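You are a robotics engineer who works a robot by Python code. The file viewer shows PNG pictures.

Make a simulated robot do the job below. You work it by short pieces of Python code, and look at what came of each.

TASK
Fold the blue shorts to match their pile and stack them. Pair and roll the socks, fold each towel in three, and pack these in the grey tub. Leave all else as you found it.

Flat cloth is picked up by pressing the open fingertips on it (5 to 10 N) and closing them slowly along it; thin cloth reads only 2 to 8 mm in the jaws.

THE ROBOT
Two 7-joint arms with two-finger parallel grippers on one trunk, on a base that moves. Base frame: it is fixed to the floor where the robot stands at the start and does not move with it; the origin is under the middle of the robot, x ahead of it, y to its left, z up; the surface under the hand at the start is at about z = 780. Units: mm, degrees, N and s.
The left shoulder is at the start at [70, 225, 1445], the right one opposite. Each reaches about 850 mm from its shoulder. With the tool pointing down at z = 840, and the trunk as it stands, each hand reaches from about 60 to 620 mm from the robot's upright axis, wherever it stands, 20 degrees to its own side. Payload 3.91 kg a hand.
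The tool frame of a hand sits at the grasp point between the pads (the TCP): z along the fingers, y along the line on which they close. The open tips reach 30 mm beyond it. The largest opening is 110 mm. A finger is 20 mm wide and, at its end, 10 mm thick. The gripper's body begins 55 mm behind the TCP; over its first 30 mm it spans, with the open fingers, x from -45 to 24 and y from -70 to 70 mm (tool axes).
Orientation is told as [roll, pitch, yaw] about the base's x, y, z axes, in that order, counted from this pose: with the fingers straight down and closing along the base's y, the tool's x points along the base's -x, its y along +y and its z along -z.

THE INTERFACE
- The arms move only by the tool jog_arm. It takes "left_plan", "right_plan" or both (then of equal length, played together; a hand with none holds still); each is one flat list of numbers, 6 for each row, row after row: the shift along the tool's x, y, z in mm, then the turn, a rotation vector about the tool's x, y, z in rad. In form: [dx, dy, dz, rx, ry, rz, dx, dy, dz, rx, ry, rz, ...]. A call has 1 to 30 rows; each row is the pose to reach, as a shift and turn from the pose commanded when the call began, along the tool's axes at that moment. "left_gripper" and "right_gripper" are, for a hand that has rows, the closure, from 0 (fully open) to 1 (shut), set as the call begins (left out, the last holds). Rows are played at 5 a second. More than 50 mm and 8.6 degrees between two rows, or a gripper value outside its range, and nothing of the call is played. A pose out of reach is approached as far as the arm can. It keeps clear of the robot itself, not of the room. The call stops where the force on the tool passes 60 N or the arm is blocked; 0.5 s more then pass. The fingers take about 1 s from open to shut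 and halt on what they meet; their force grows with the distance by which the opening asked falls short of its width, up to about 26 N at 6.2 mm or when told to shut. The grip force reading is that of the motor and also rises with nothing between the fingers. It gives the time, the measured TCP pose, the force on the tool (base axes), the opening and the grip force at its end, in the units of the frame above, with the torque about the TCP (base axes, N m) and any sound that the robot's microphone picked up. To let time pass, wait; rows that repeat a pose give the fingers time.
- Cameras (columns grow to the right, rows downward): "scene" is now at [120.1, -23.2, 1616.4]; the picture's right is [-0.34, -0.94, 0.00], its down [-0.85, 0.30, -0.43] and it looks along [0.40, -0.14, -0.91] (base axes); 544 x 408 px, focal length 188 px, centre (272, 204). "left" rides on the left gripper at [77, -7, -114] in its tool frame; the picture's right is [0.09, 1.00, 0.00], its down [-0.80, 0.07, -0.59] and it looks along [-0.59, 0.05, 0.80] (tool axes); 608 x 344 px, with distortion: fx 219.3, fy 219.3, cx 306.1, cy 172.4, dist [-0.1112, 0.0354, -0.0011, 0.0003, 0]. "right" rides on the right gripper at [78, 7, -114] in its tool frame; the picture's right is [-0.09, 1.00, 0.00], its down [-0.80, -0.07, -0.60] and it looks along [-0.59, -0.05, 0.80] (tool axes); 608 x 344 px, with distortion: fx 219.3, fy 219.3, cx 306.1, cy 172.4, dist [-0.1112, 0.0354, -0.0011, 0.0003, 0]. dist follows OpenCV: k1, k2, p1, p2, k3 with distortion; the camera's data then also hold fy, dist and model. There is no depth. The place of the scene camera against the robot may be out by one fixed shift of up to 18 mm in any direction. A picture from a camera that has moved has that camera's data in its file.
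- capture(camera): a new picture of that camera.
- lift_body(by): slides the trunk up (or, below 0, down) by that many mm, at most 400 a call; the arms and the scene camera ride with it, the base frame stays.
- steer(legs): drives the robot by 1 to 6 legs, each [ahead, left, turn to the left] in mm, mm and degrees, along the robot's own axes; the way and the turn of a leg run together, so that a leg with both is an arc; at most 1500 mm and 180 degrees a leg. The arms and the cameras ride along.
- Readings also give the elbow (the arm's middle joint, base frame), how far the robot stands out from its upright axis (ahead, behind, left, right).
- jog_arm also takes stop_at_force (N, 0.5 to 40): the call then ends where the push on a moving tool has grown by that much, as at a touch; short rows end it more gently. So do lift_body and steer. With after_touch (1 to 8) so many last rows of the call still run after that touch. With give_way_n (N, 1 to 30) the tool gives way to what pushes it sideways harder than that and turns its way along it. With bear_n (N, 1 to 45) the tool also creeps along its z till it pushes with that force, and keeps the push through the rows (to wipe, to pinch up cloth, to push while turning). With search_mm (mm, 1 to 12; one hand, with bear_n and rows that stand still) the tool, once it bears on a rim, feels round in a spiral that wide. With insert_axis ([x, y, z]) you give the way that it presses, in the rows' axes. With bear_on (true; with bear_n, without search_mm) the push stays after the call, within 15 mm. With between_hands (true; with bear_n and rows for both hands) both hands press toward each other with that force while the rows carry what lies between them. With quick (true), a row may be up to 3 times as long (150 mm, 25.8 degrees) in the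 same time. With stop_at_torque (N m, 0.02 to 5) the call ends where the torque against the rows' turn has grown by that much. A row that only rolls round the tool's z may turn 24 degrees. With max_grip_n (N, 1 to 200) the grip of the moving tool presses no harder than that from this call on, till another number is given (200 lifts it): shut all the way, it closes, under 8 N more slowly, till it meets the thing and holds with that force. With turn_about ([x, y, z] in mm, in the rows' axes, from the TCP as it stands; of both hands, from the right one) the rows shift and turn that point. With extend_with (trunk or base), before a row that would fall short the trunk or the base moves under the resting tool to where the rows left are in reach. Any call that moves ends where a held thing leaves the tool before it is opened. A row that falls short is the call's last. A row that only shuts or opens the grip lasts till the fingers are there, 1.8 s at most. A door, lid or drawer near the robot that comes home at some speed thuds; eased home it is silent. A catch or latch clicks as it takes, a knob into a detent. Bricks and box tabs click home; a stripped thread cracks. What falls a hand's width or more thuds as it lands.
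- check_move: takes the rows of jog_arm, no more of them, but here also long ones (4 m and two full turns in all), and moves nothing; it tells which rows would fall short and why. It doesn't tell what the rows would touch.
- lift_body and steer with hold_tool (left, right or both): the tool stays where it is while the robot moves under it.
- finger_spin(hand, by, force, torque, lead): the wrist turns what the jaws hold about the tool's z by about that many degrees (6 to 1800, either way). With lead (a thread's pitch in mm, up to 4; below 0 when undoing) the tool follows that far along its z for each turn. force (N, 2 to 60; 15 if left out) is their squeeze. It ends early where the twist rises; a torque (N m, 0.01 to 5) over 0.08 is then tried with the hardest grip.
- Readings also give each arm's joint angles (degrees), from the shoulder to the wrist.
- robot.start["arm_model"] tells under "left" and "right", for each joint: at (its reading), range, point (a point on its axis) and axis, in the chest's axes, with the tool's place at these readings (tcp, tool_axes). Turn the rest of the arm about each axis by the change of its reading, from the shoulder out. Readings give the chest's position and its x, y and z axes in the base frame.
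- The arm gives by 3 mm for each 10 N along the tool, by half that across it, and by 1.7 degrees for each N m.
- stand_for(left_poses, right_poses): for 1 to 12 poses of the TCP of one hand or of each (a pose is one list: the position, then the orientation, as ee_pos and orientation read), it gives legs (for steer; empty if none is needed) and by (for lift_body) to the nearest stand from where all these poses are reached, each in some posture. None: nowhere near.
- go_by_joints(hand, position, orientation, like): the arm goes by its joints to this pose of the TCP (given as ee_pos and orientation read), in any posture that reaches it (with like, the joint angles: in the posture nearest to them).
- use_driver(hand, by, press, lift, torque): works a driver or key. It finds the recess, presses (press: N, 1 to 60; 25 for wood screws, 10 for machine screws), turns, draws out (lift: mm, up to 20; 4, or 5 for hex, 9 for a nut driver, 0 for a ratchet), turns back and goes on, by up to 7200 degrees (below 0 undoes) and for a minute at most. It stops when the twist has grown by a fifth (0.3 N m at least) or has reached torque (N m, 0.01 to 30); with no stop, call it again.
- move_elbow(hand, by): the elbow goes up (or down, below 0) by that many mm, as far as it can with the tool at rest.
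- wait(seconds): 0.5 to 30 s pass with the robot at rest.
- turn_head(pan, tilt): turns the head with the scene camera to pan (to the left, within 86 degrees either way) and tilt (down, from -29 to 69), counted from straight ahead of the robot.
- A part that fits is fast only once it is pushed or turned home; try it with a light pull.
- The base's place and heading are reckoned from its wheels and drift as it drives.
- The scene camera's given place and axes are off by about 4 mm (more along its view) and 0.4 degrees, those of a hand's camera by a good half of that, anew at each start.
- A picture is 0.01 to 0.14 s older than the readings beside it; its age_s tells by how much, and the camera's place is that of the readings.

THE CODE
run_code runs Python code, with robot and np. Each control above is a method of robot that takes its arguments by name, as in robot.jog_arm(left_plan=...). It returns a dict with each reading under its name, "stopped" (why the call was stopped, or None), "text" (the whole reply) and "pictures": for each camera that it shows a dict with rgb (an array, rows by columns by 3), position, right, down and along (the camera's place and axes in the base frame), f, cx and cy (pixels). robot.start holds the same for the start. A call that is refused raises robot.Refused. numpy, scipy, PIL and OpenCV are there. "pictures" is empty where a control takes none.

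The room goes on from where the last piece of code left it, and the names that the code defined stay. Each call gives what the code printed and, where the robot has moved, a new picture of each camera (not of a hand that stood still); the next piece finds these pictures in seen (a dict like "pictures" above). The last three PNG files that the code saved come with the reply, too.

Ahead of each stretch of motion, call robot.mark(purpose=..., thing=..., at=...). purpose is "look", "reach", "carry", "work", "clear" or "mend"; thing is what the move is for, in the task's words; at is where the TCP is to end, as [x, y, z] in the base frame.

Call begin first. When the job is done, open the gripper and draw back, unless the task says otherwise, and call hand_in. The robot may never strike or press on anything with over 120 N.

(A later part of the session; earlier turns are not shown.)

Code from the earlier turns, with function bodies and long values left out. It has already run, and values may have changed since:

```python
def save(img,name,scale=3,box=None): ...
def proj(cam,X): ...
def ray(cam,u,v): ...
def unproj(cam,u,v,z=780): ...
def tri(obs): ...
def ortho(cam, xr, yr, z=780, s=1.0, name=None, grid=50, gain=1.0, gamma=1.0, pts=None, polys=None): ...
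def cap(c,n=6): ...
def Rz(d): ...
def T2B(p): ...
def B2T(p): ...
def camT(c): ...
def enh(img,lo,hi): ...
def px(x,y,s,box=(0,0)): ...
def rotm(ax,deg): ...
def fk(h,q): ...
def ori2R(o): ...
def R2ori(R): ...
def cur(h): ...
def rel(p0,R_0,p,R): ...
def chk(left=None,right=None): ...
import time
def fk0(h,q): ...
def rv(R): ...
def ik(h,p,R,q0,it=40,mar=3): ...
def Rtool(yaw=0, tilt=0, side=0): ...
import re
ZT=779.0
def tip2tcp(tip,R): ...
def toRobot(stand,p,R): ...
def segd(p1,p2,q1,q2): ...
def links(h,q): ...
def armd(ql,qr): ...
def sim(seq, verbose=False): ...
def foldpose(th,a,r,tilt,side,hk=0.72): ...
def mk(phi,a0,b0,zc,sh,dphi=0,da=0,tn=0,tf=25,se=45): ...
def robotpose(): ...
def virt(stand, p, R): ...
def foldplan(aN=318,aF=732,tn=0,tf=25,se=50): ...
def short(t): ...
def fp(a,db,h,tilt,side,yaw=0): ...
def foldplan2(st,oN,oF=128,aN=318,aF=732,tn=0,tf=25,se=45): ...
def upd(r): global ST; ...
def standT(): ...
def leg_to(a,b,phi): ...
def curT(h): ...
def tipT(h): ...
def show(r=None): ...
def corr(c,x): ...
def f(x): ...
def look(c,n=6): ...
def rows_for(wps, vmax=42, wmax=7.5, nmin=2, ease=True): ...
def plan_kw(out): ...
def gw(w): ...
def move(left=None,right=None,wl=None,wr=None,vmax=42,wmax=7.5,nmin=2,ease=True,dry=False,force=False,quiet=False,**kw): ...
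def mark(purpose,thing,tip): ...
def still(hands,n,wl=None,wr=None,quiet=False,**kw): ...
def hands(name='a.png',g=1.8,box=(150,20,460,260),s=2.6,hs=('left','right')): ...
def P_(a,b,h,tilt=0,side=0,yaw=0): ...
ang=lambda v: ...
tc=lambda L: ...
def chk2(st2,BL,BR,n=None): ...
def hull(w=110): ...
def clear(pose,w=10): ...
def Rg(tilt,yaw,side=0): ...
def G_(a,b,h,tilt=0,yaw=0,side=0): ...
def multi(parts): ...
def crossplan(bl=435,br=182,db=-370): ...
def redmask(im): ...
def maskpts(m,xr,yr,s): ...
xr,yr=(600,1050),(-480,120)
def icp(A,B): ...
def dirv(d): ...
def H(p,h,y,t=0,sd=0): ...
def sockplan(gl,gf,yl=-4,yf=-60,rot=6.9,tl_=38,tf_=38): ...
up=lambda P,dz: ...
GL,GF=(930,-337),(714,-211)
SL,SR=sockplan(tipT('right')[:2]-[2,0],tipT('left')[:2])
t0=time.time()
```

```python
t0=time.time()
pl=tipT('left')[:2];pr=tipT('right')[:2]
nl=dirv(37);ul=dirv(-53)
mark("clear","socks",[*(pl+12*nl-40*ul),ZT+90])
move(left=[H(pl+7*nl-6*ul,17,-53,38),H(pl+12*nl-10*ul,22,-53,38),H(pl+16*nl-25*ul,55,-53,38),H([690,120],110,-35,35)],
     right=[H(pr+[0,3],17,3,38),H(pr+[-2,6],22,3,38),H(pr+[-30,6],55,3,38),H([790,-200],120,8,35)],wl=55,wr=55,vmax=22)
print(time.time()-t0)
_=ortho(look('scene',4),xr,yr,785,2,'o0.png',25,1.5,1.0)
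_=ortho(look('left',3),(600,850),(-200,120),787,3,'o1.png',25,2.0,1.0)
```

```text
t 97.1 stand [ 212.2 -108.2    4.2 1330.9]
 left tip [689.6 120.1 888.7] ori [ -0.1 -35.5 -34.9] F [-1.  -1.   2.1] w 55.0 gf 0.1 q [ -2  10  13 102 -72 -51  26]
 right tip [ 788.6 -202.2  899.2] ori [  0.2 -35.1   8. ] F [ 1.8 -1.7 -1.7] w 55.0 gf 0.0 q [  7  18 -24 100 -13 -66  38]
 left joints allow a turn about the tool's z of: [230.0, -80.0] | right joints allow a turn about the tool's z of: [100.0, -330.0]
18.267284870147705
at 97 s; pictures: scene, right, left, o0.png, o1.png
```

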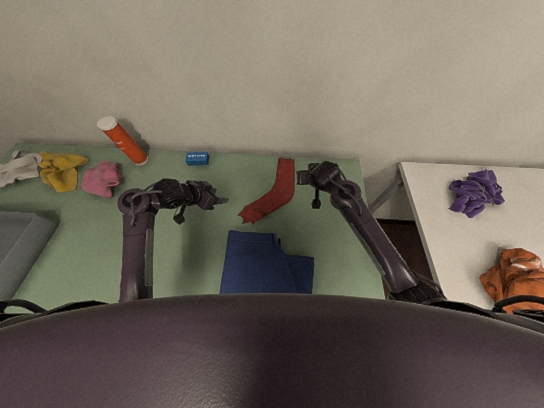

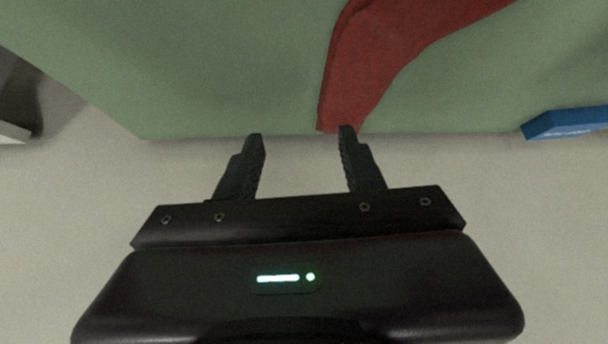

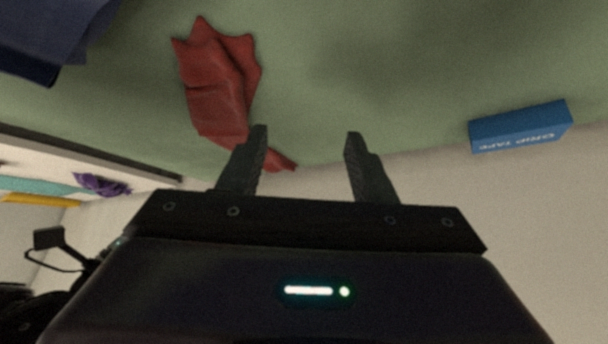

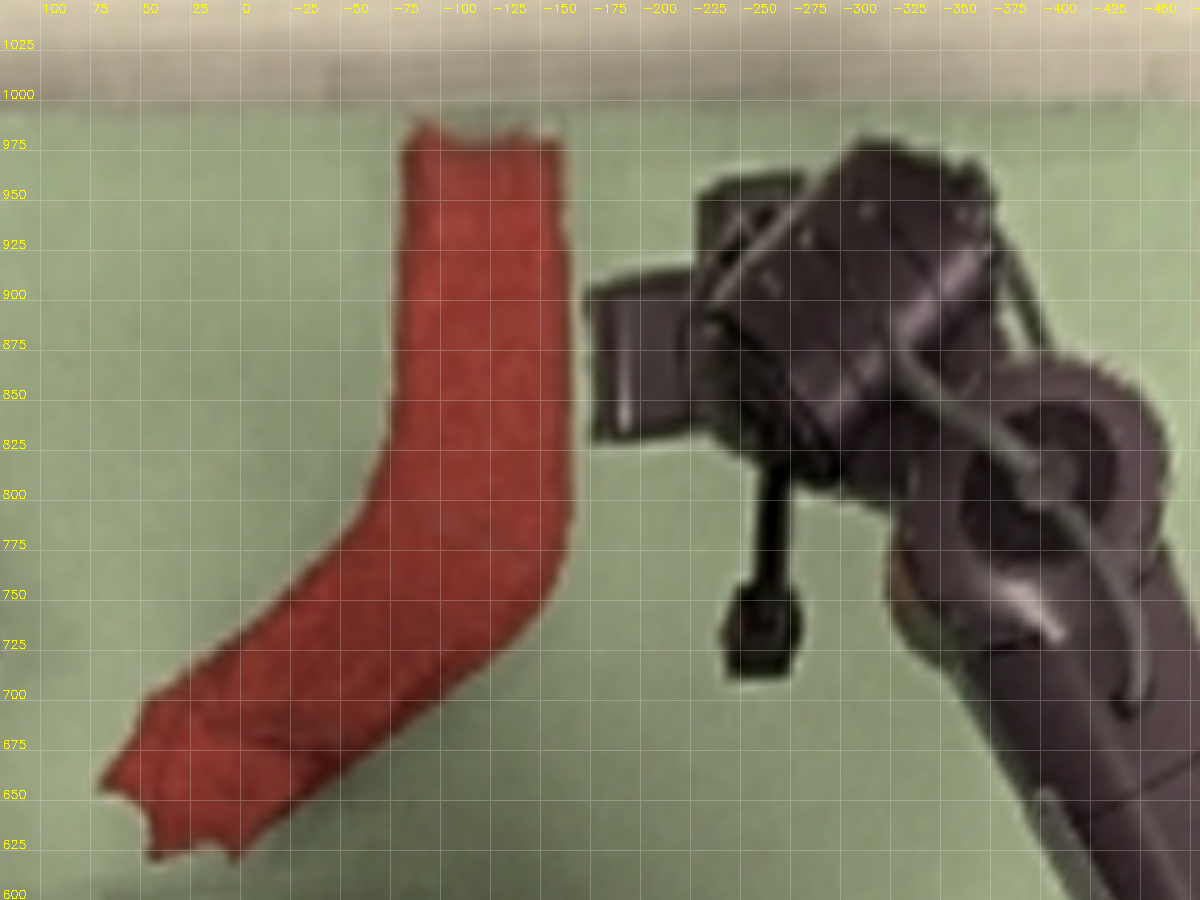

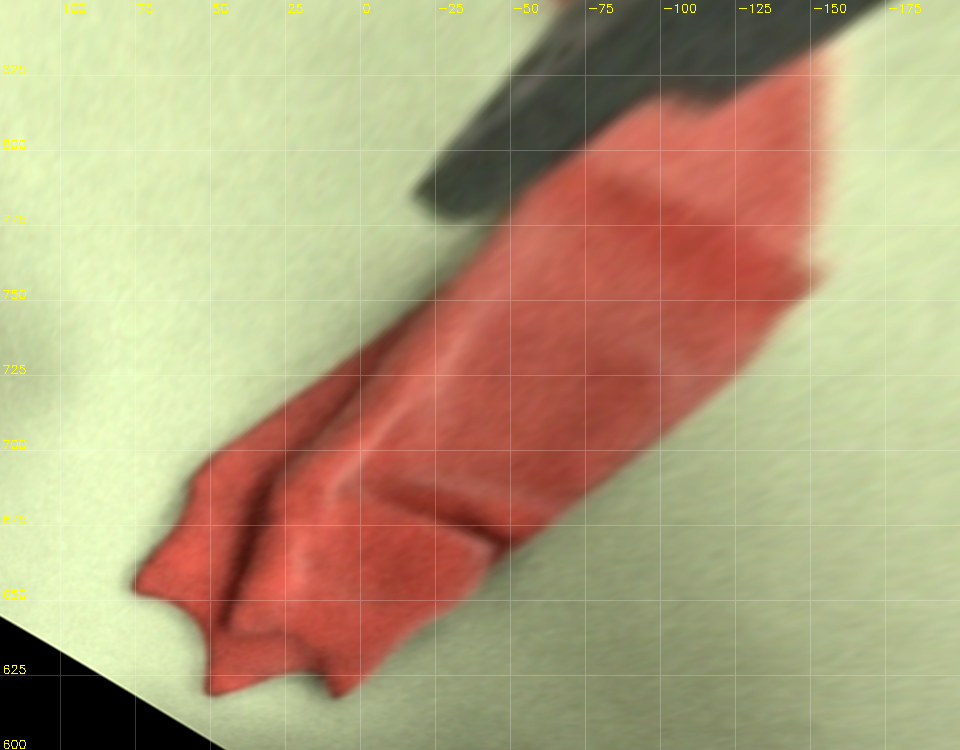

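```python
def K(p,h,u,al,t=0): return ([p[0],p[1],ZT+h],Rtool(u+90,t,-al))
for zc in (1331,1400):
  for u in (-125,-95,-70):
    print('zc',zc,'u',u)
    for x in (500,420,340,260):
        s=''
        for y in (100,0,-100,-200,-300,-400):
            p=np.array([x,y]);d=dirv(u)
            S=[K(p,60,u,10),K(p,8,u,30),K(p+20*d,60,u,0),K(p+70*d,70,u,-35),K(p+110*d,30,u,-58)]
            w,_=sim([((0,0,0,zc),None,q) for q in tc(S)]);s+=' %4d'%w
        print('  ',x,s)
```

```text
zc 1331 u -125
   500   183   41   26    0    0    0
   420    85    0   48   14   12    1
   340    27    0    2   30   71   54
   260     0    7    6   49  160  142
zc 1331 u -95
   500   107    8    0    0   76  468
   420    36   15    9   23    9  222
   340     9   57   45   97  109   47
   260     0    0   73   71  116  111
zc 1331 u -70
   500    67   87   25  354  596  224
   420    16    0    3   19  148  534
   340    19   27   83  120   72  150
   260    49   53   60  159  192  120
zc 1400 u -125
   500   299  149   71    1    0   20
   420   231   13    0   11    0    0
   340    55    0    0    0    0    0
   260    18    0    0    0   19    0
zc 1400 u -95
   500   181   85    0   55  121  118
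   420    98    0    7    0   20  196
   340    36    4   33   11    0   57
   260     9    0    0   36   10  240
zc 1400 u -70
   500   268   88  355  221  594  545
   420    56    0   21   57  108  423
   340     9    0    0    0  194  286
   260     3    0   12   17   10   70
at 97 s; pictures: none, as the robot has not moved
```

```python
def ok1(h,stand,S):
    L=[virt(stand,*q) for q in tc(S)]
    t=chk(**{h:L})
    if 'every row' in t: return 'ok'
    m=re.search(r'row (\d+)',t);m2=re.search(r'short by ([\d.]+) mm',t)
    return 'r%s:%d'%(m.group(1),float(m2.group(1))) if m else t[:20]
t0=time.time()
for zc in (1440,):
  for u in (-170,-145,-120,-95,-70):
    print('zc',zc,'u',u)
    for x in (460,380,300):
        s=''
        for y in (50,-75,-200,-325):
            p=np.array([x,y]);d=dirv(u)
            S=[K([380,-200],100,-100,0),K(p,60,u,10),K(p,8,u,30),K(p+20*d,60,u,0),K(p+70*d,70,u,-35),K(p+110*d,30,u,-58)]
            s+=' %8s'%ok1('right',(0,0,0,zc),S)
        print('  ',x,s)
print(time.time()-t0)
```

```text
zc 1440 u -170
   460     r2:20    r3:23    r3:12    r3:13
   380      r2:7       ok       ok       ok
   300     r3:57       ok       ok       ok
zc 1440 u -145
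   460     r2:20    r3:34     r3:6     r3:5
   380     r3:57       ok       ok       ok
   300     r3:49       ok       ok       ok
zc 1440 u -120
   460     r2:20    r3:24       ok     r6:7
   380     r3:57       ok       ok       ok
   300     r3:43       ok       ok       ok
zc 1440 u -95
   460     r2:11     r3:9    r6:17    r6:52
   380     r3:57       ok       ok    r6:27
   300     r3:32       ok       ok    r6:10
zc 1440 u -70
   460     r3:56    r6:40    r6:54     r5:9
   380     r3:39     r6:7    r6:24    r6:53
   300     r3:18       ok       ok    r6:30
17.095653533935547
at 97 s; pictures: scene
```

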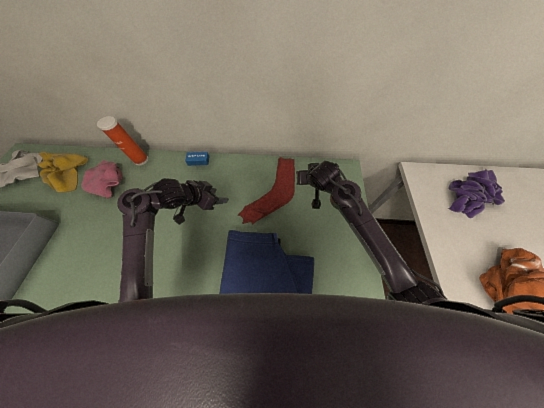

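```python
mark("reach","socks",[648,30,ZT+55])
r=upd(robot.lift_body(by=110))
r=upd(robot.steer(legs=[leg_to(214,-100,29)]));show(r)
def RB(x,y,h,R):
    a0,b0,phi,_=standT();p=Rz(phi)@np.array([x,y,0.])+[a0,b0,0];return ([p[0],p[1],ZT+h],Rz(phi)@R)
move(left=[RB(400,300,200,Rtool(0,15))],right=[K([648,30],55,-62,0)],wr=66)
R9=look('right',4)
_=ortho(R9,(560,780),(-120,130),786,4,'o1.png',25,2.0,1.0,pts=[tipT('right')])
```

```text
t 100.9 stand [ 213.5 -103.    29.  1440.9]
 left tip [550.9 307.1 999.4] ori [ -0.3 -35.3 -10. ] F [-1.5 -1.  -0.2] w 55.0 gf 0.0 q [ -2  10  13 102 -73 -51  27]
 right tip [ 777.    56.9 1009.1] ori [  0.2 -35.1  32.9] F [ 1.3  0.2 -2.7] w 55.0 gf 0.0 q [  7  18 -24 100 -14 -66  39]
t 103.5 stand [ 213.5 -102.9   29.  1440.9]
 left tip [416.4 353.3 978.8] ori [ -0.1 -14.9  29.3] F [-1.4 -2.3 -1.6] w 55.0 gf 0.0 q [ -9  33   4 112 -84 -58  93]
 right tip [647.6  30.4 834.8] ori [ 0.  -0.1 27.9] F [ 0.5  1.9 -0.1] w 66.0 gf 0.1 q [  6   2 -19  74 -18 -78  38]
 left joints allow a turn about the tool's z of: [280.0, -80.0] | right joints allow a turn about the tool's z of: [100.0, -340.0]
at 104 s; pictures: scene, right, left, o1.png
```

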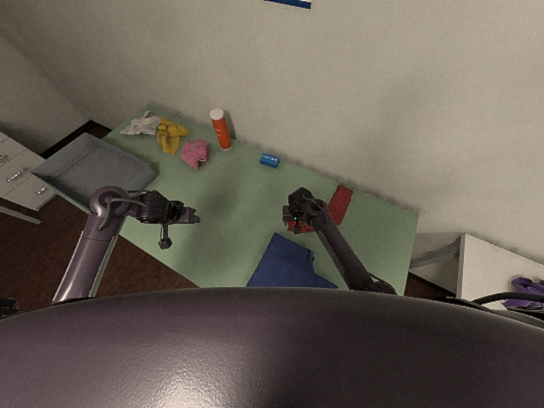

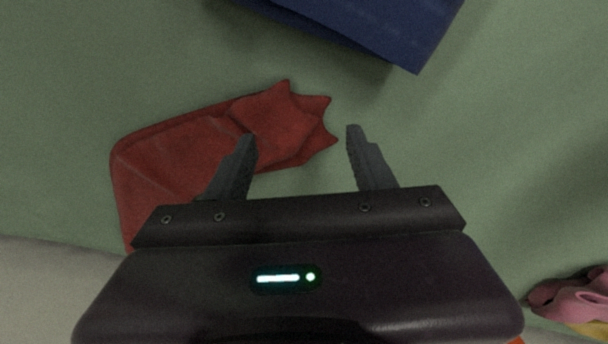

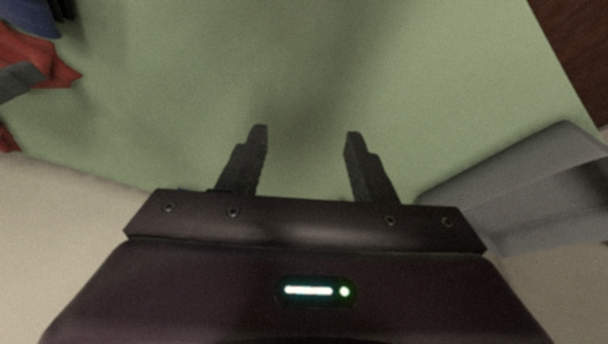

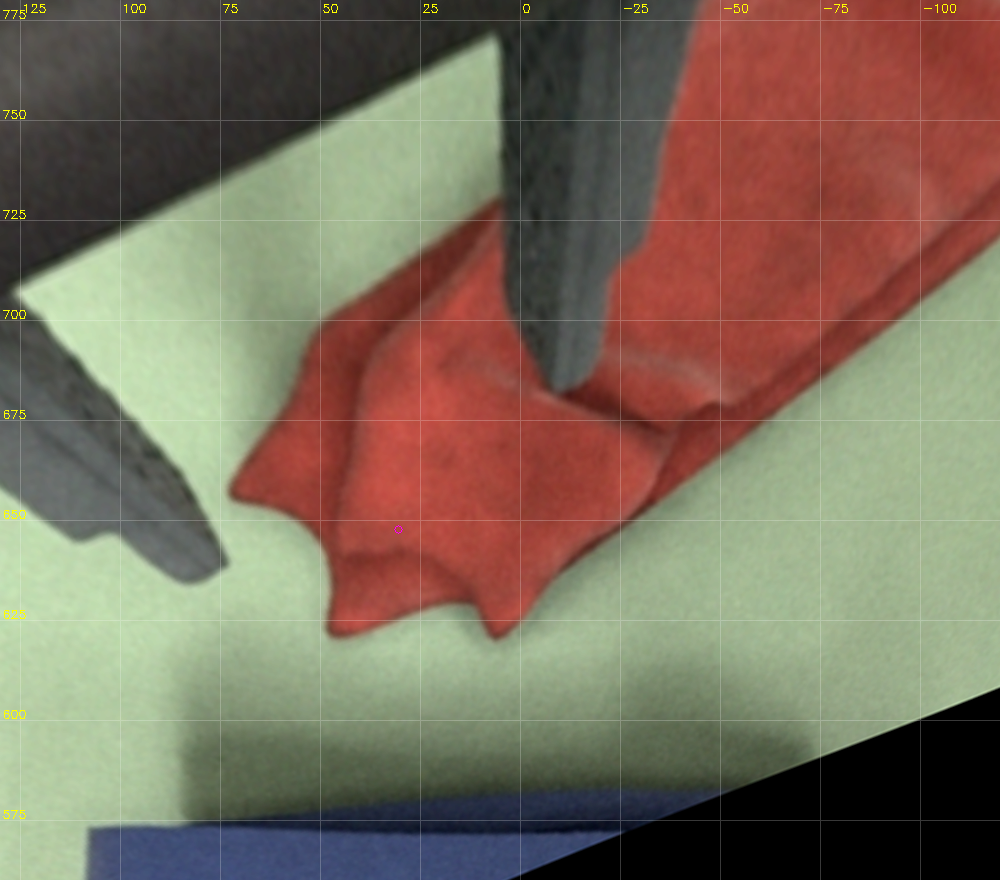

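```python
t0=time.time()
mark("reach","socks",[654,28,ZT+3])
move(right=[K([654,28],11,-55,3)],vmax=25,quiet=True)
r=still(['right'],4,bear_n=7,quiet=True)
r=still(['right'],7,wr=0,bear_n=7,max_grip_n=25)
print(time.time()-t0)
hands(box=(50,0,570,240),s=2.5,hs=('right',))
```

```text
t 112.1 stand [ 213.5 -102.9   29.  1441. ]
 left tip [416.4 353.5 978.3] ori [ -0.1 -14.9  29.3] F [ 0.8 -0.7  0. ] w 55.0 gf 0.1 q [ -9  33   4 112 -84 -58  93]
 right tip [655.4  29.  783.2] ori [-3.3 -0.1 34.9] F [ 2.2 -0.5  7.1] w 7.0 gf 8.7 q [ 12   3 -27  59 -16 -69  35]
 right joints allow a turn about the tool's z of: [80.0, -320.0]
111.12004160881042
at 112 s; pictures: scene, right, a.png
```

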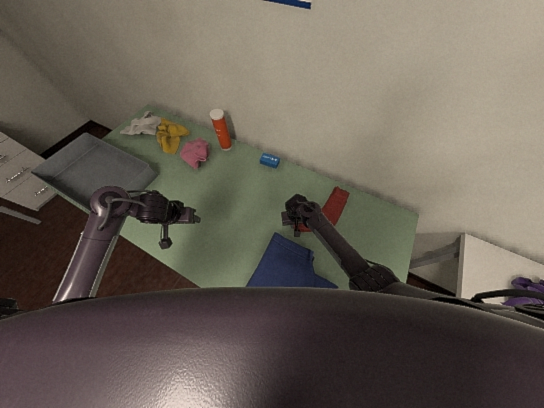

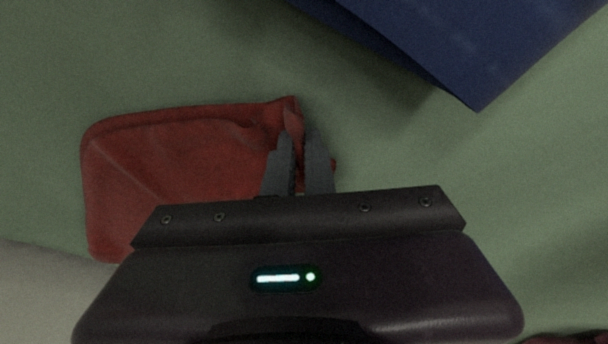

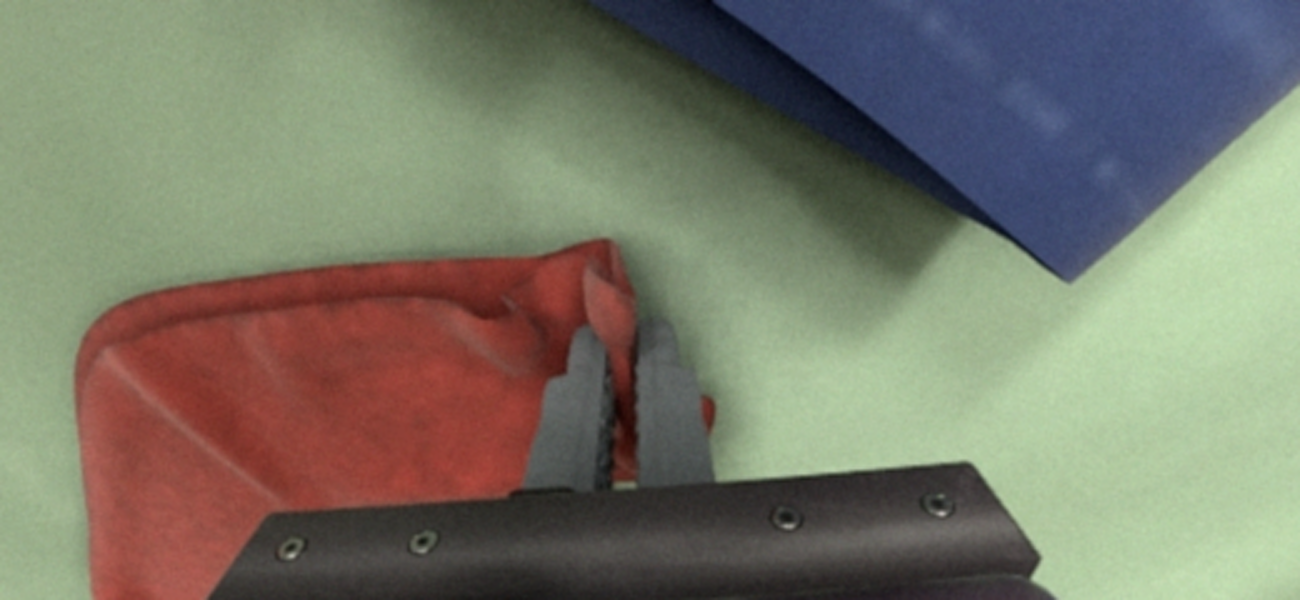

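```python
t0=time.time()
mark("carry","socks",[650,590,ZT+25])
move(right=[K([665,36],22,-60,5),K([705,62],28,-85,12)],vmax=22,wr=0,max_grip_n=200)
st=standT()
r=upd(robot.steer(legs=[leg_to(st[0],st[1]+290,st[2])]));show(r)
print(time.time()-t0)
_=ortho(look('scene',2),(350,1000),(-200,800),785,1.4,'o0.png',50,1.5,1.0,pts=[tipT('right')])
```

```text
t 113.9 stand [ 213.5 -102.9   29.  1440.9]
 left tip [416.7 353.  978.6] ori [ -0.1 -14.9  29.3] F [-0.9  0.6 -0.2] w 55.0 gf 0.0 q [ -9  33   4 112 -84 -58  93]
 right tip [703.9  60.3 802.5] ori [-11.7   0.4   5. ] F [-1.   0.  -2.3] w 6.4 gf 7.4 q [ 29  -7 -26  35   1 -74  49]
 right joints allow a turn about the tool's z of: [30.0, -270.0]
t 116.6 stand [ 202.4  183.8   29.6 1440.9]
 left tip [406.5 643.  978.2] ori [ -0.2 -14.9  29.6] F [0.6 0.3 0.2] w 55.0 gf 0.1 q [ -9  33   4 112 -84 -58  93]
 right tip [694.4 351.5 802.7] ori [-11.8   0.3   5.3] F [ 1.9 -0.3 -0.8] w 6.4 gf 7.6 q [ 29  -7 -26  35   1 -74  49]
58.74383735656738
at 117 s; pictures: scene, right, left, o0.png
```

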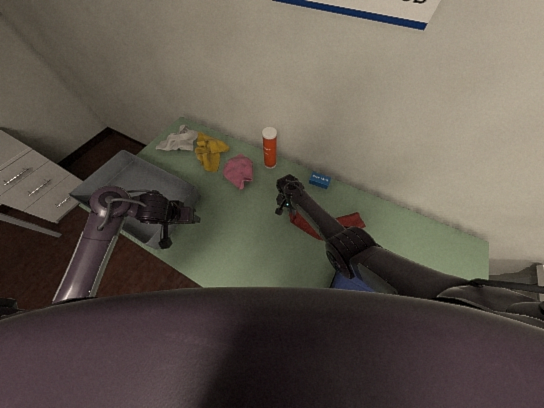

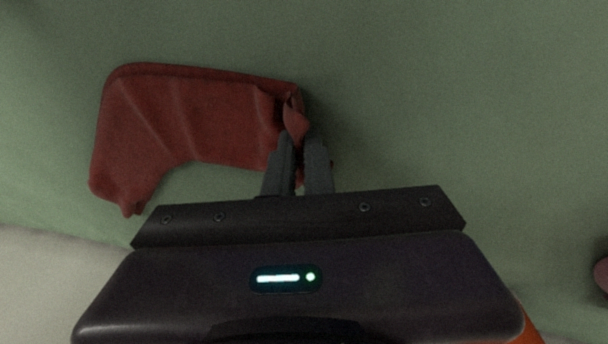

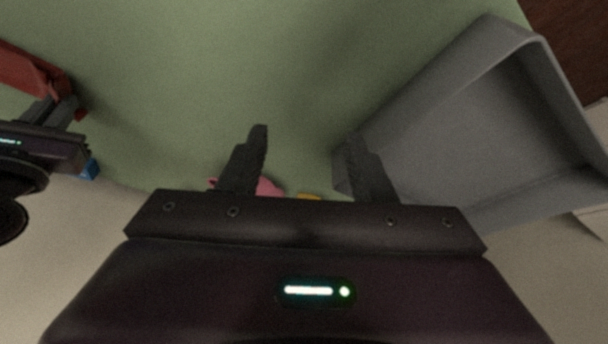

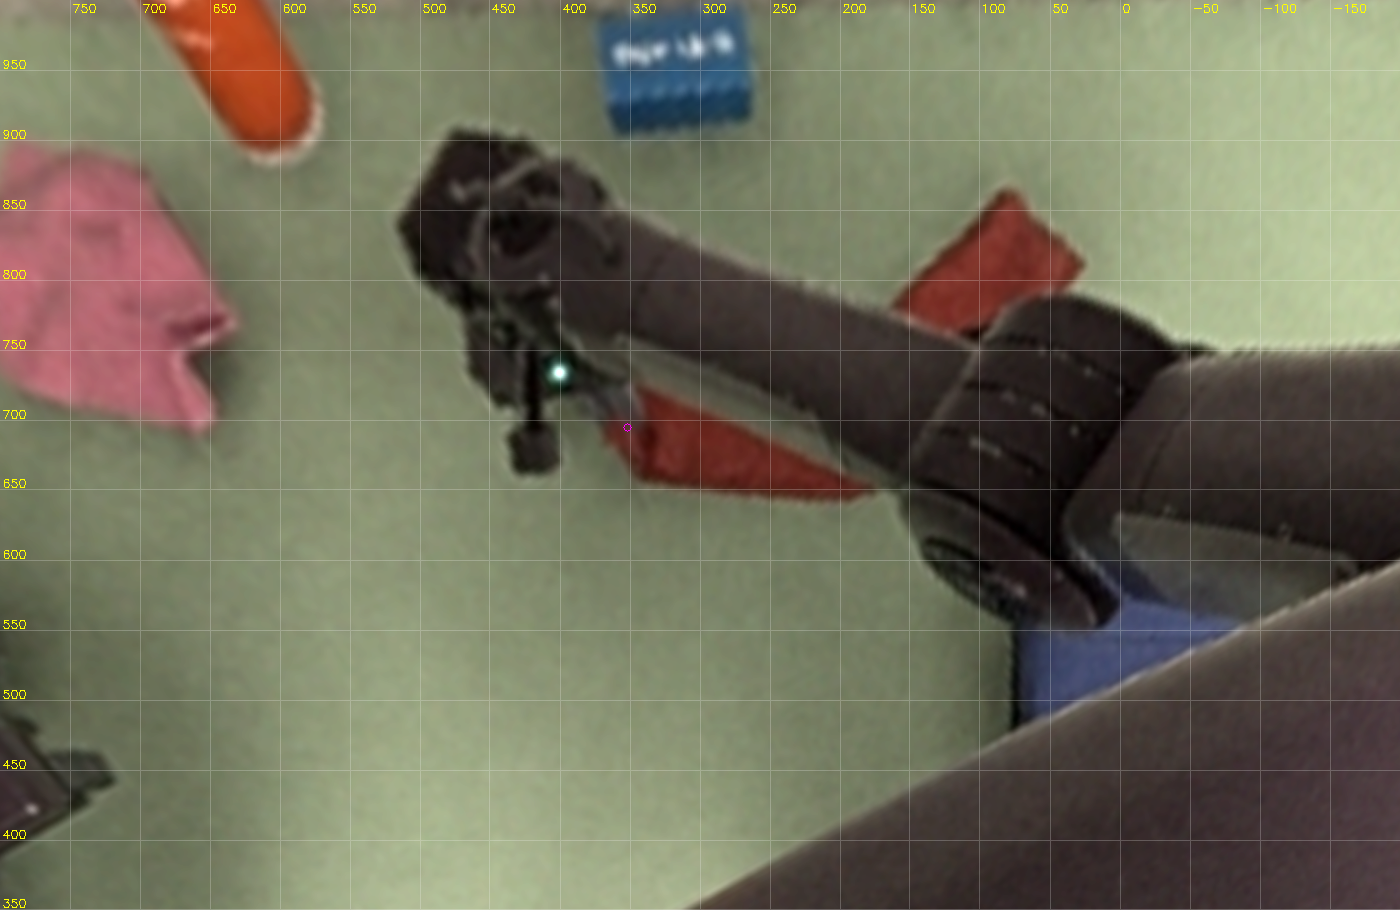

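```python
t0=time.time()
mark("carry","socks",[610,590,ZT+25])
move(right=[K([655,372],24,-98,12),K([600,352],24,-112,10)],vmax=25,quiet=True)
st=standT()
r=upd(robot.steer(legs=[leg_to(st[0]+8,st[1]+235,st[2])]));show(r)
print(time.time()-t0)
S10=look('scene',2)
_=ortho(S10,(350,850),(100,800),785,2,'o0.png',50,1.5,1.0,pts=[tipT('right')])
_=ortho(look('right',2),(350,850),(100,800),785,2,'o1.png',50,1.5,1.0,pts=[tipT('right')])
```

```text
t 121.6 stand [ 216.   422.    29.2 1440.9]
 left tip [418.1 874.6 978.2] ori [ -0.2 -14.9  29.3] F [ 1.3  0.5 -0.3] w 55.0 gf 0.0 q [ -9  33   4 112 -84 -58  93]
 right tip [609.8 581.6 804.1] ori [-10.    0.1 -22.1] F [ 1.  -0.5  0.2] w 6.4 gf 6.7 q [ 13  -6 -28  57   3 -81  77]
57.68519639968872
at 122 s; pictures: scene, right, left, o0.png, o1.png
```

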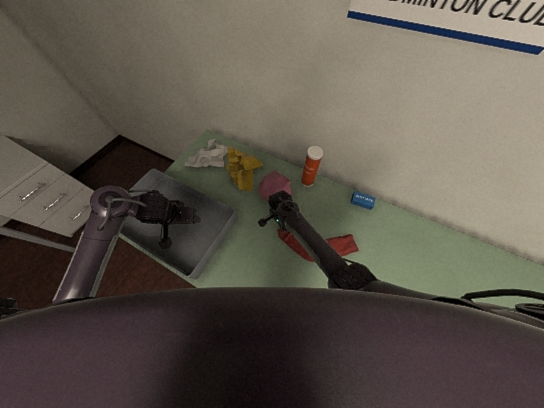

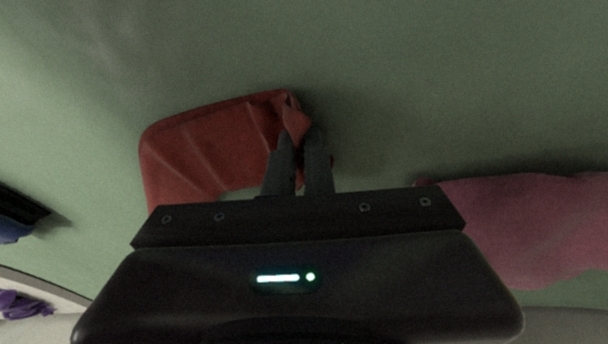

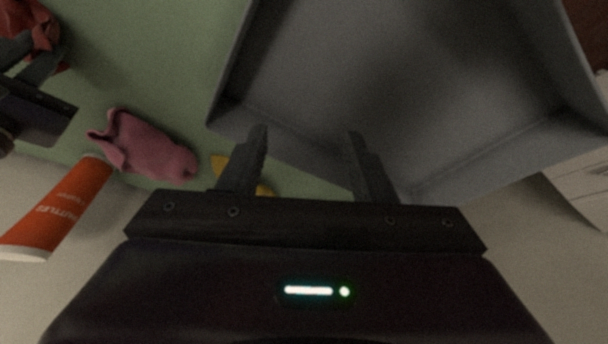

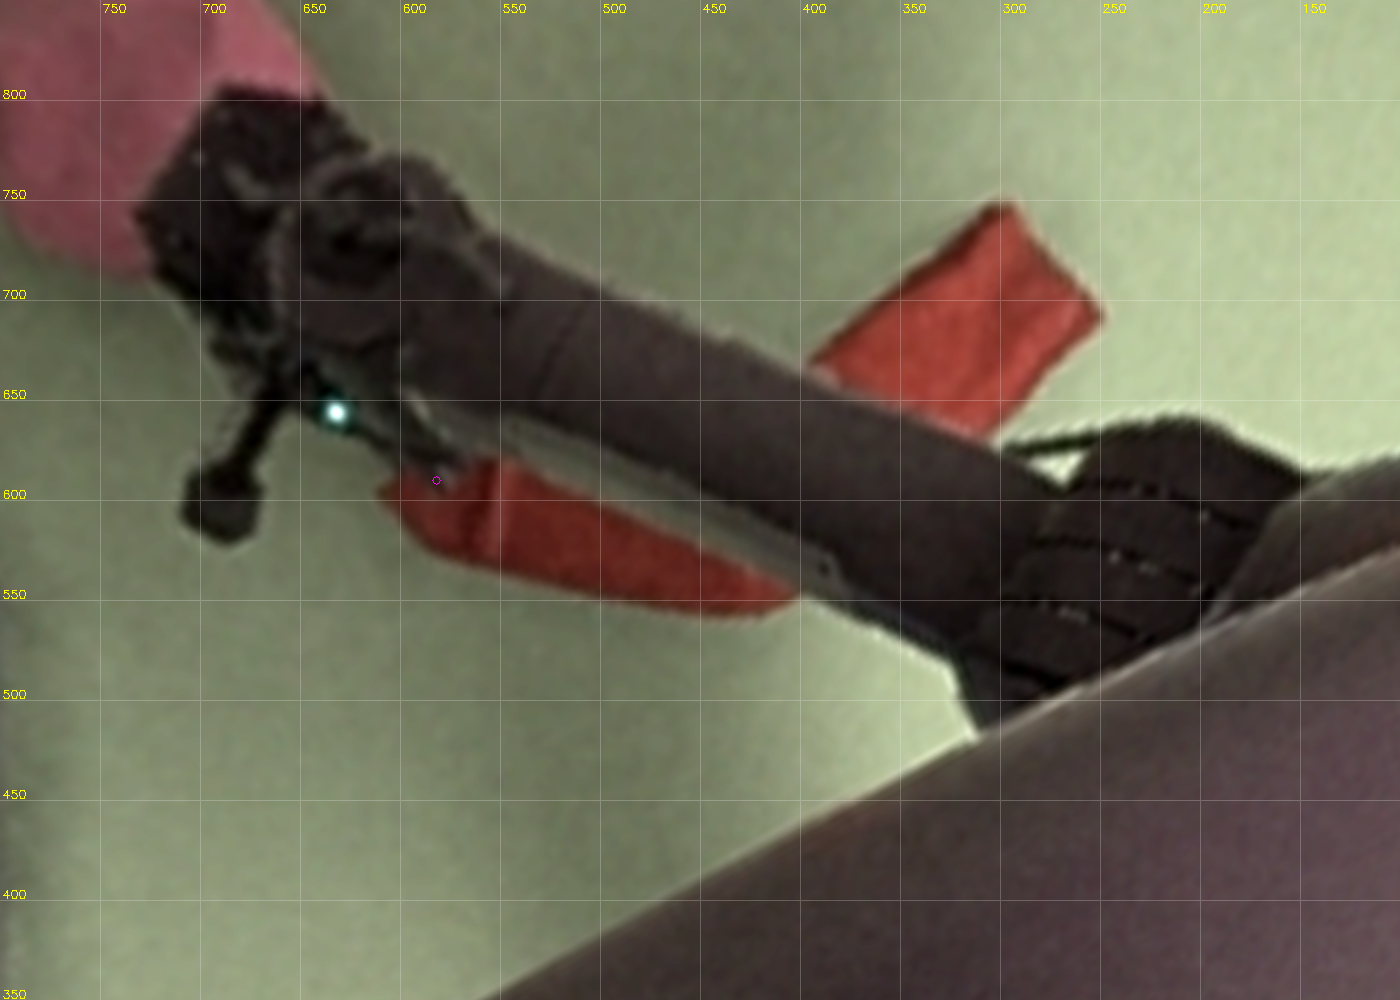

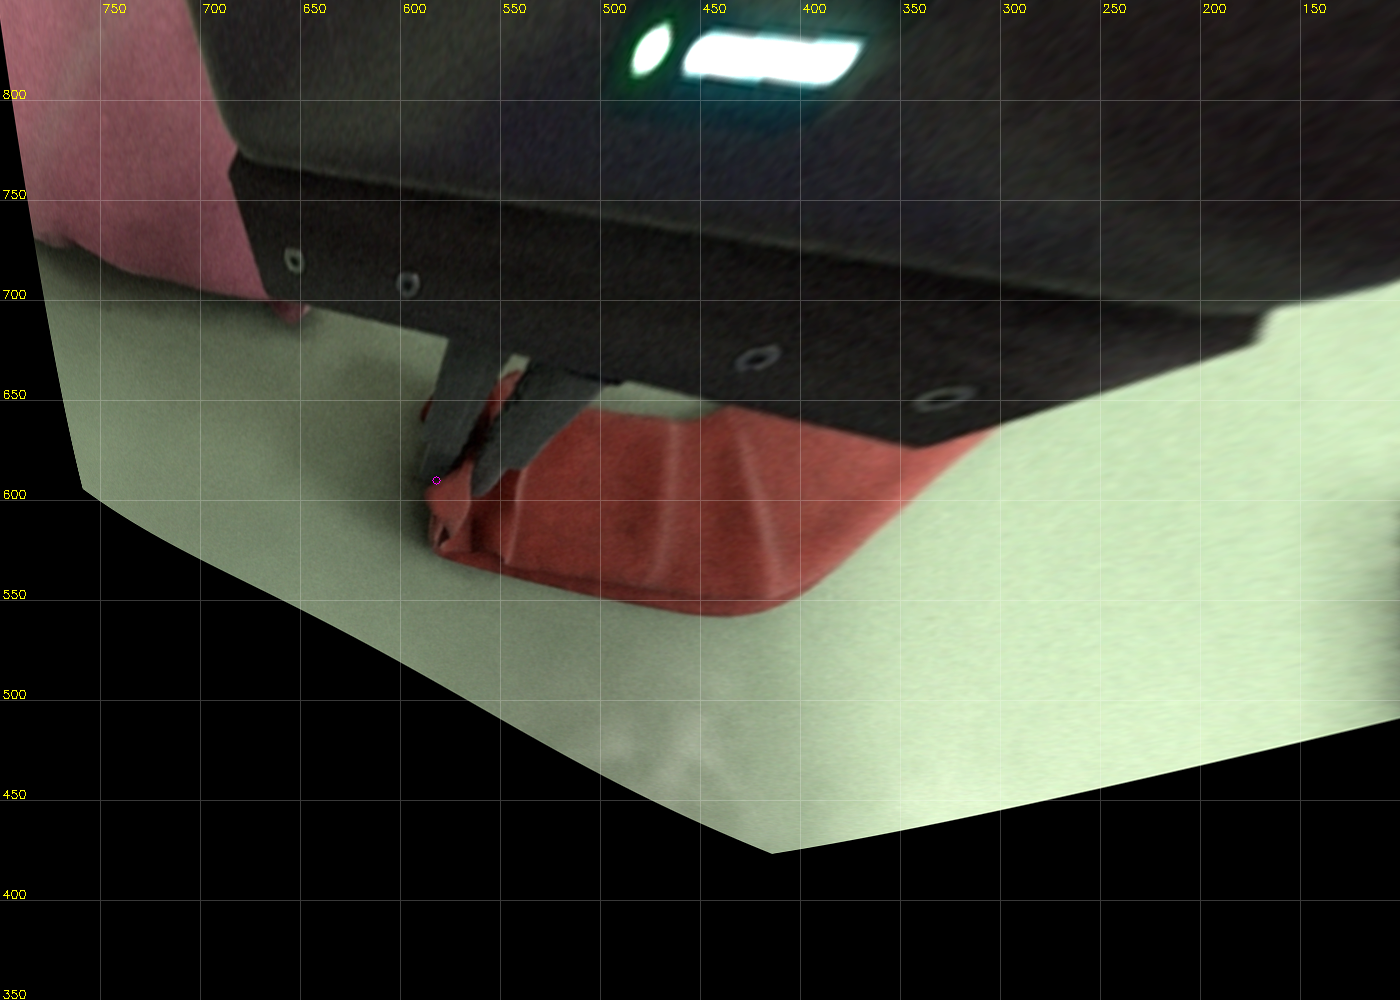

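```python
t0=time.time()
p=tipT('right')[:2];u=-103;d=dirv(u)
S=[K(p+6*d,44,-108,-8),K(p+34*d,46,u,-34),K(p+62*d,29,u,-55)]
print([clear(s) for s in S])
mark("work","socks",S[-1][0])
move(right=S,vmax=20)
print(time.time()-t0)
def sockview():
    a=look('right',3);b=look('left',3)
    save(np.hstack([np.clip(a['rgb'][0:240,100:520]*2.0,0,255).astype(np.uint8),np.clip(b['rgb'][0:240,0:300]*2.0,0,255).astype(np.uint8)]),'a.png',2.2)
sockview()
```

```text
[(118, 42), (77, 39), (20, 18)]
t 124.3 stand [ 216.   421.9   29.2 1441. ]
 left tip [418.1 873.6 978.8] ori [ -0.1 -14.9  29.2] F [ 0.7  0.5 -0.2] w 55.0 gf 0.1 q [ -8  33   4 111 -84 -58  93]
 right tip [595.5 520.1 807.9] ori [ 55.2  -0.1 -13.2] F [ 0.4  0.8 -1. ] w 6.4 gf 6.7 q [-18   0  11  72 -47 -10  61]
 right joints allow a turn about the tool's z of: [60.0, -330.0]
35.92535901069641
at 124 s; pictures: scene, right, a.png
```

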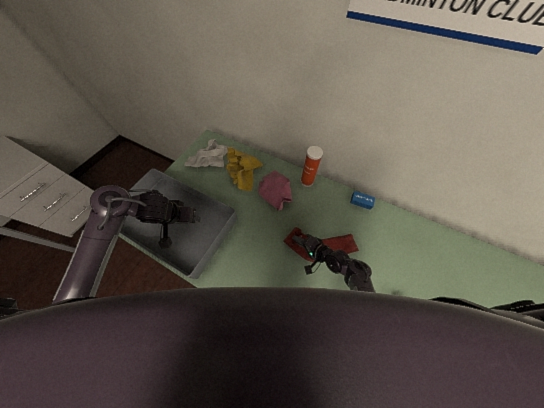

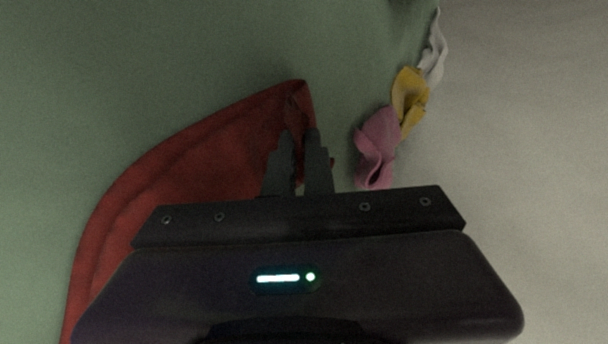

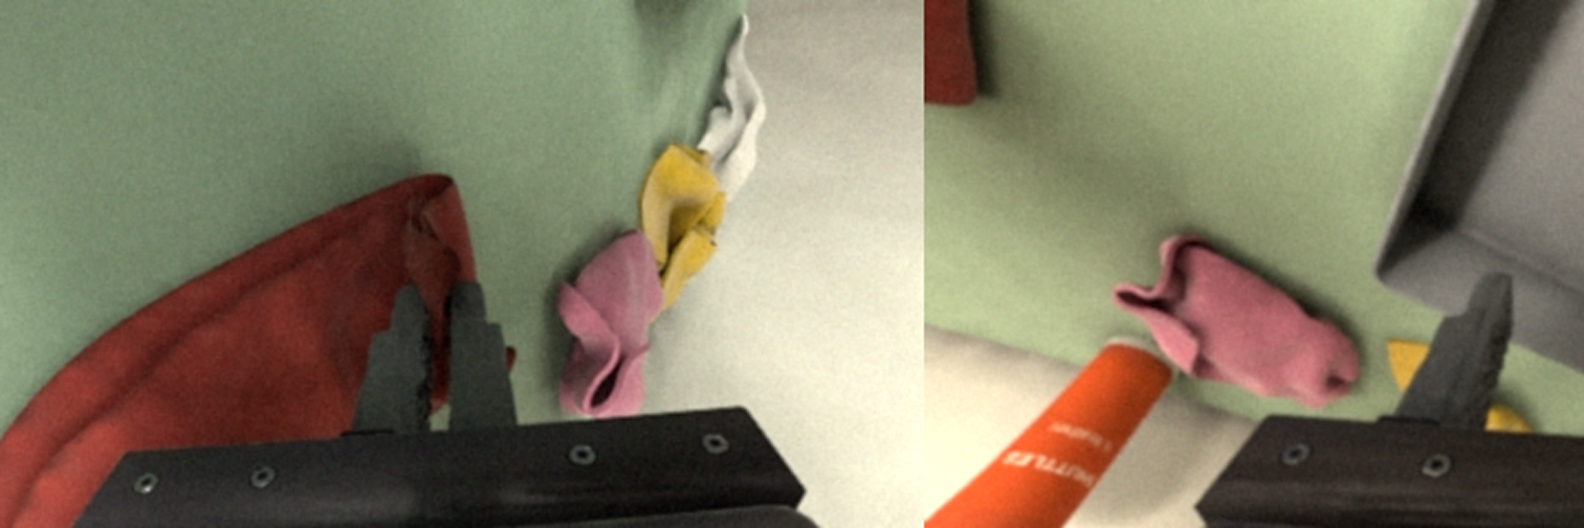

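```python
_=ortho(look('scene',4),(450,800),(200,650),795,3,'o0.png',25,1.8,1.0,pts=[tipT('right')])
save(enh(look('right',6)['rgb'],5,100),'a.png',5,(180,50,400,220))
```

```text
at 124 s; pictures: o0.png, a.png
```

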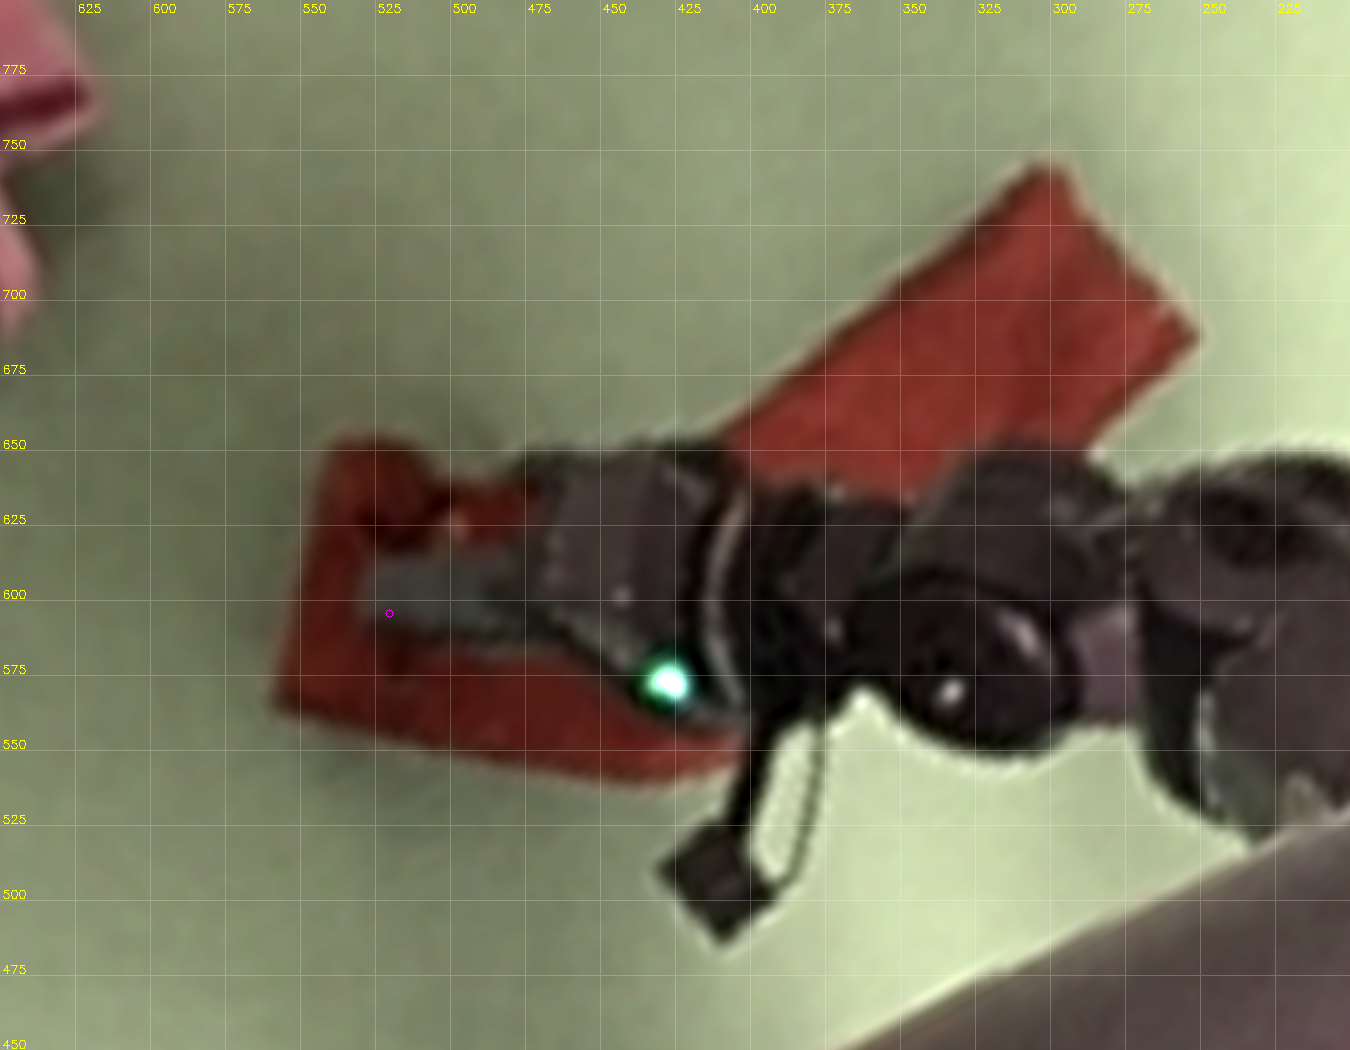

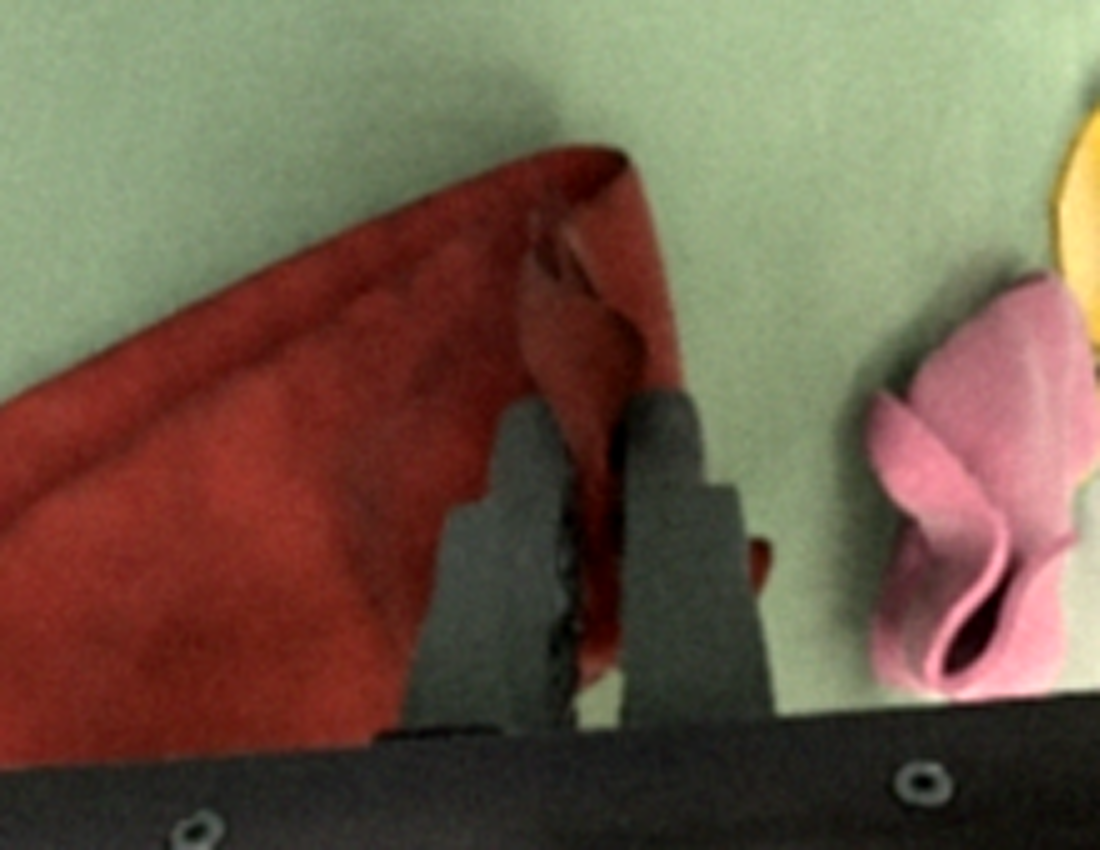

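```python
t0=time.time()
p=tipT('right')[:2]
mark("work","socks",[*(p),ZT+70])
move(right=[K(p+10*d,28,u,-54)],vmax=10,quiet=True)
S=[K(p+13*d,33,u,-52),K(p+30*d,43,u,-48),K(p+42*d,70,u,-30),K(p-5*d,80,u,5)]
move(right=S,wr=28,vmax=20)
print(time.time()-t0)
def sv(xr=(480,780),yr=(220,620),z=795):
    a=look('right',4)
    _=ortho(a,xr,yr,z,3,'o1.png',25,2.2,1.0,pts=[tipT('right')])
    _=ortho(look('scene',3),xr,yr,z,2,'o0.png',25,1.8,1.0,pts=[tipT('right')])
    save(enh(a['rgb'],5,110),'a.png',3.5,(130,10,470,220))
sv()
```

```text
t 127.7 stand [ 216.   421.9   29.2 1441. ]
 left tip [417.9 873.7 978.8] ori [ -0.1 -14.9  29.3] F [-0.6 -0.2 -1.4] w 55.0 gf 0.1 q [ -9  33   4 112 -84 -58  93]
 right tip [597.  524.5 859.4] ori [ -5.2   0.2 -13.4] F [ 1.7 -0.5 -0.6] w 28.2 gf 0.0 q [ -2   3 -23  86 -13 -88  79]
 right joints allow a turn about the tool's z of: [170.0, -360.0]
40.31562042236328
at 128 s; pictures: scene, right, o1.png, o0.png, a.png
```

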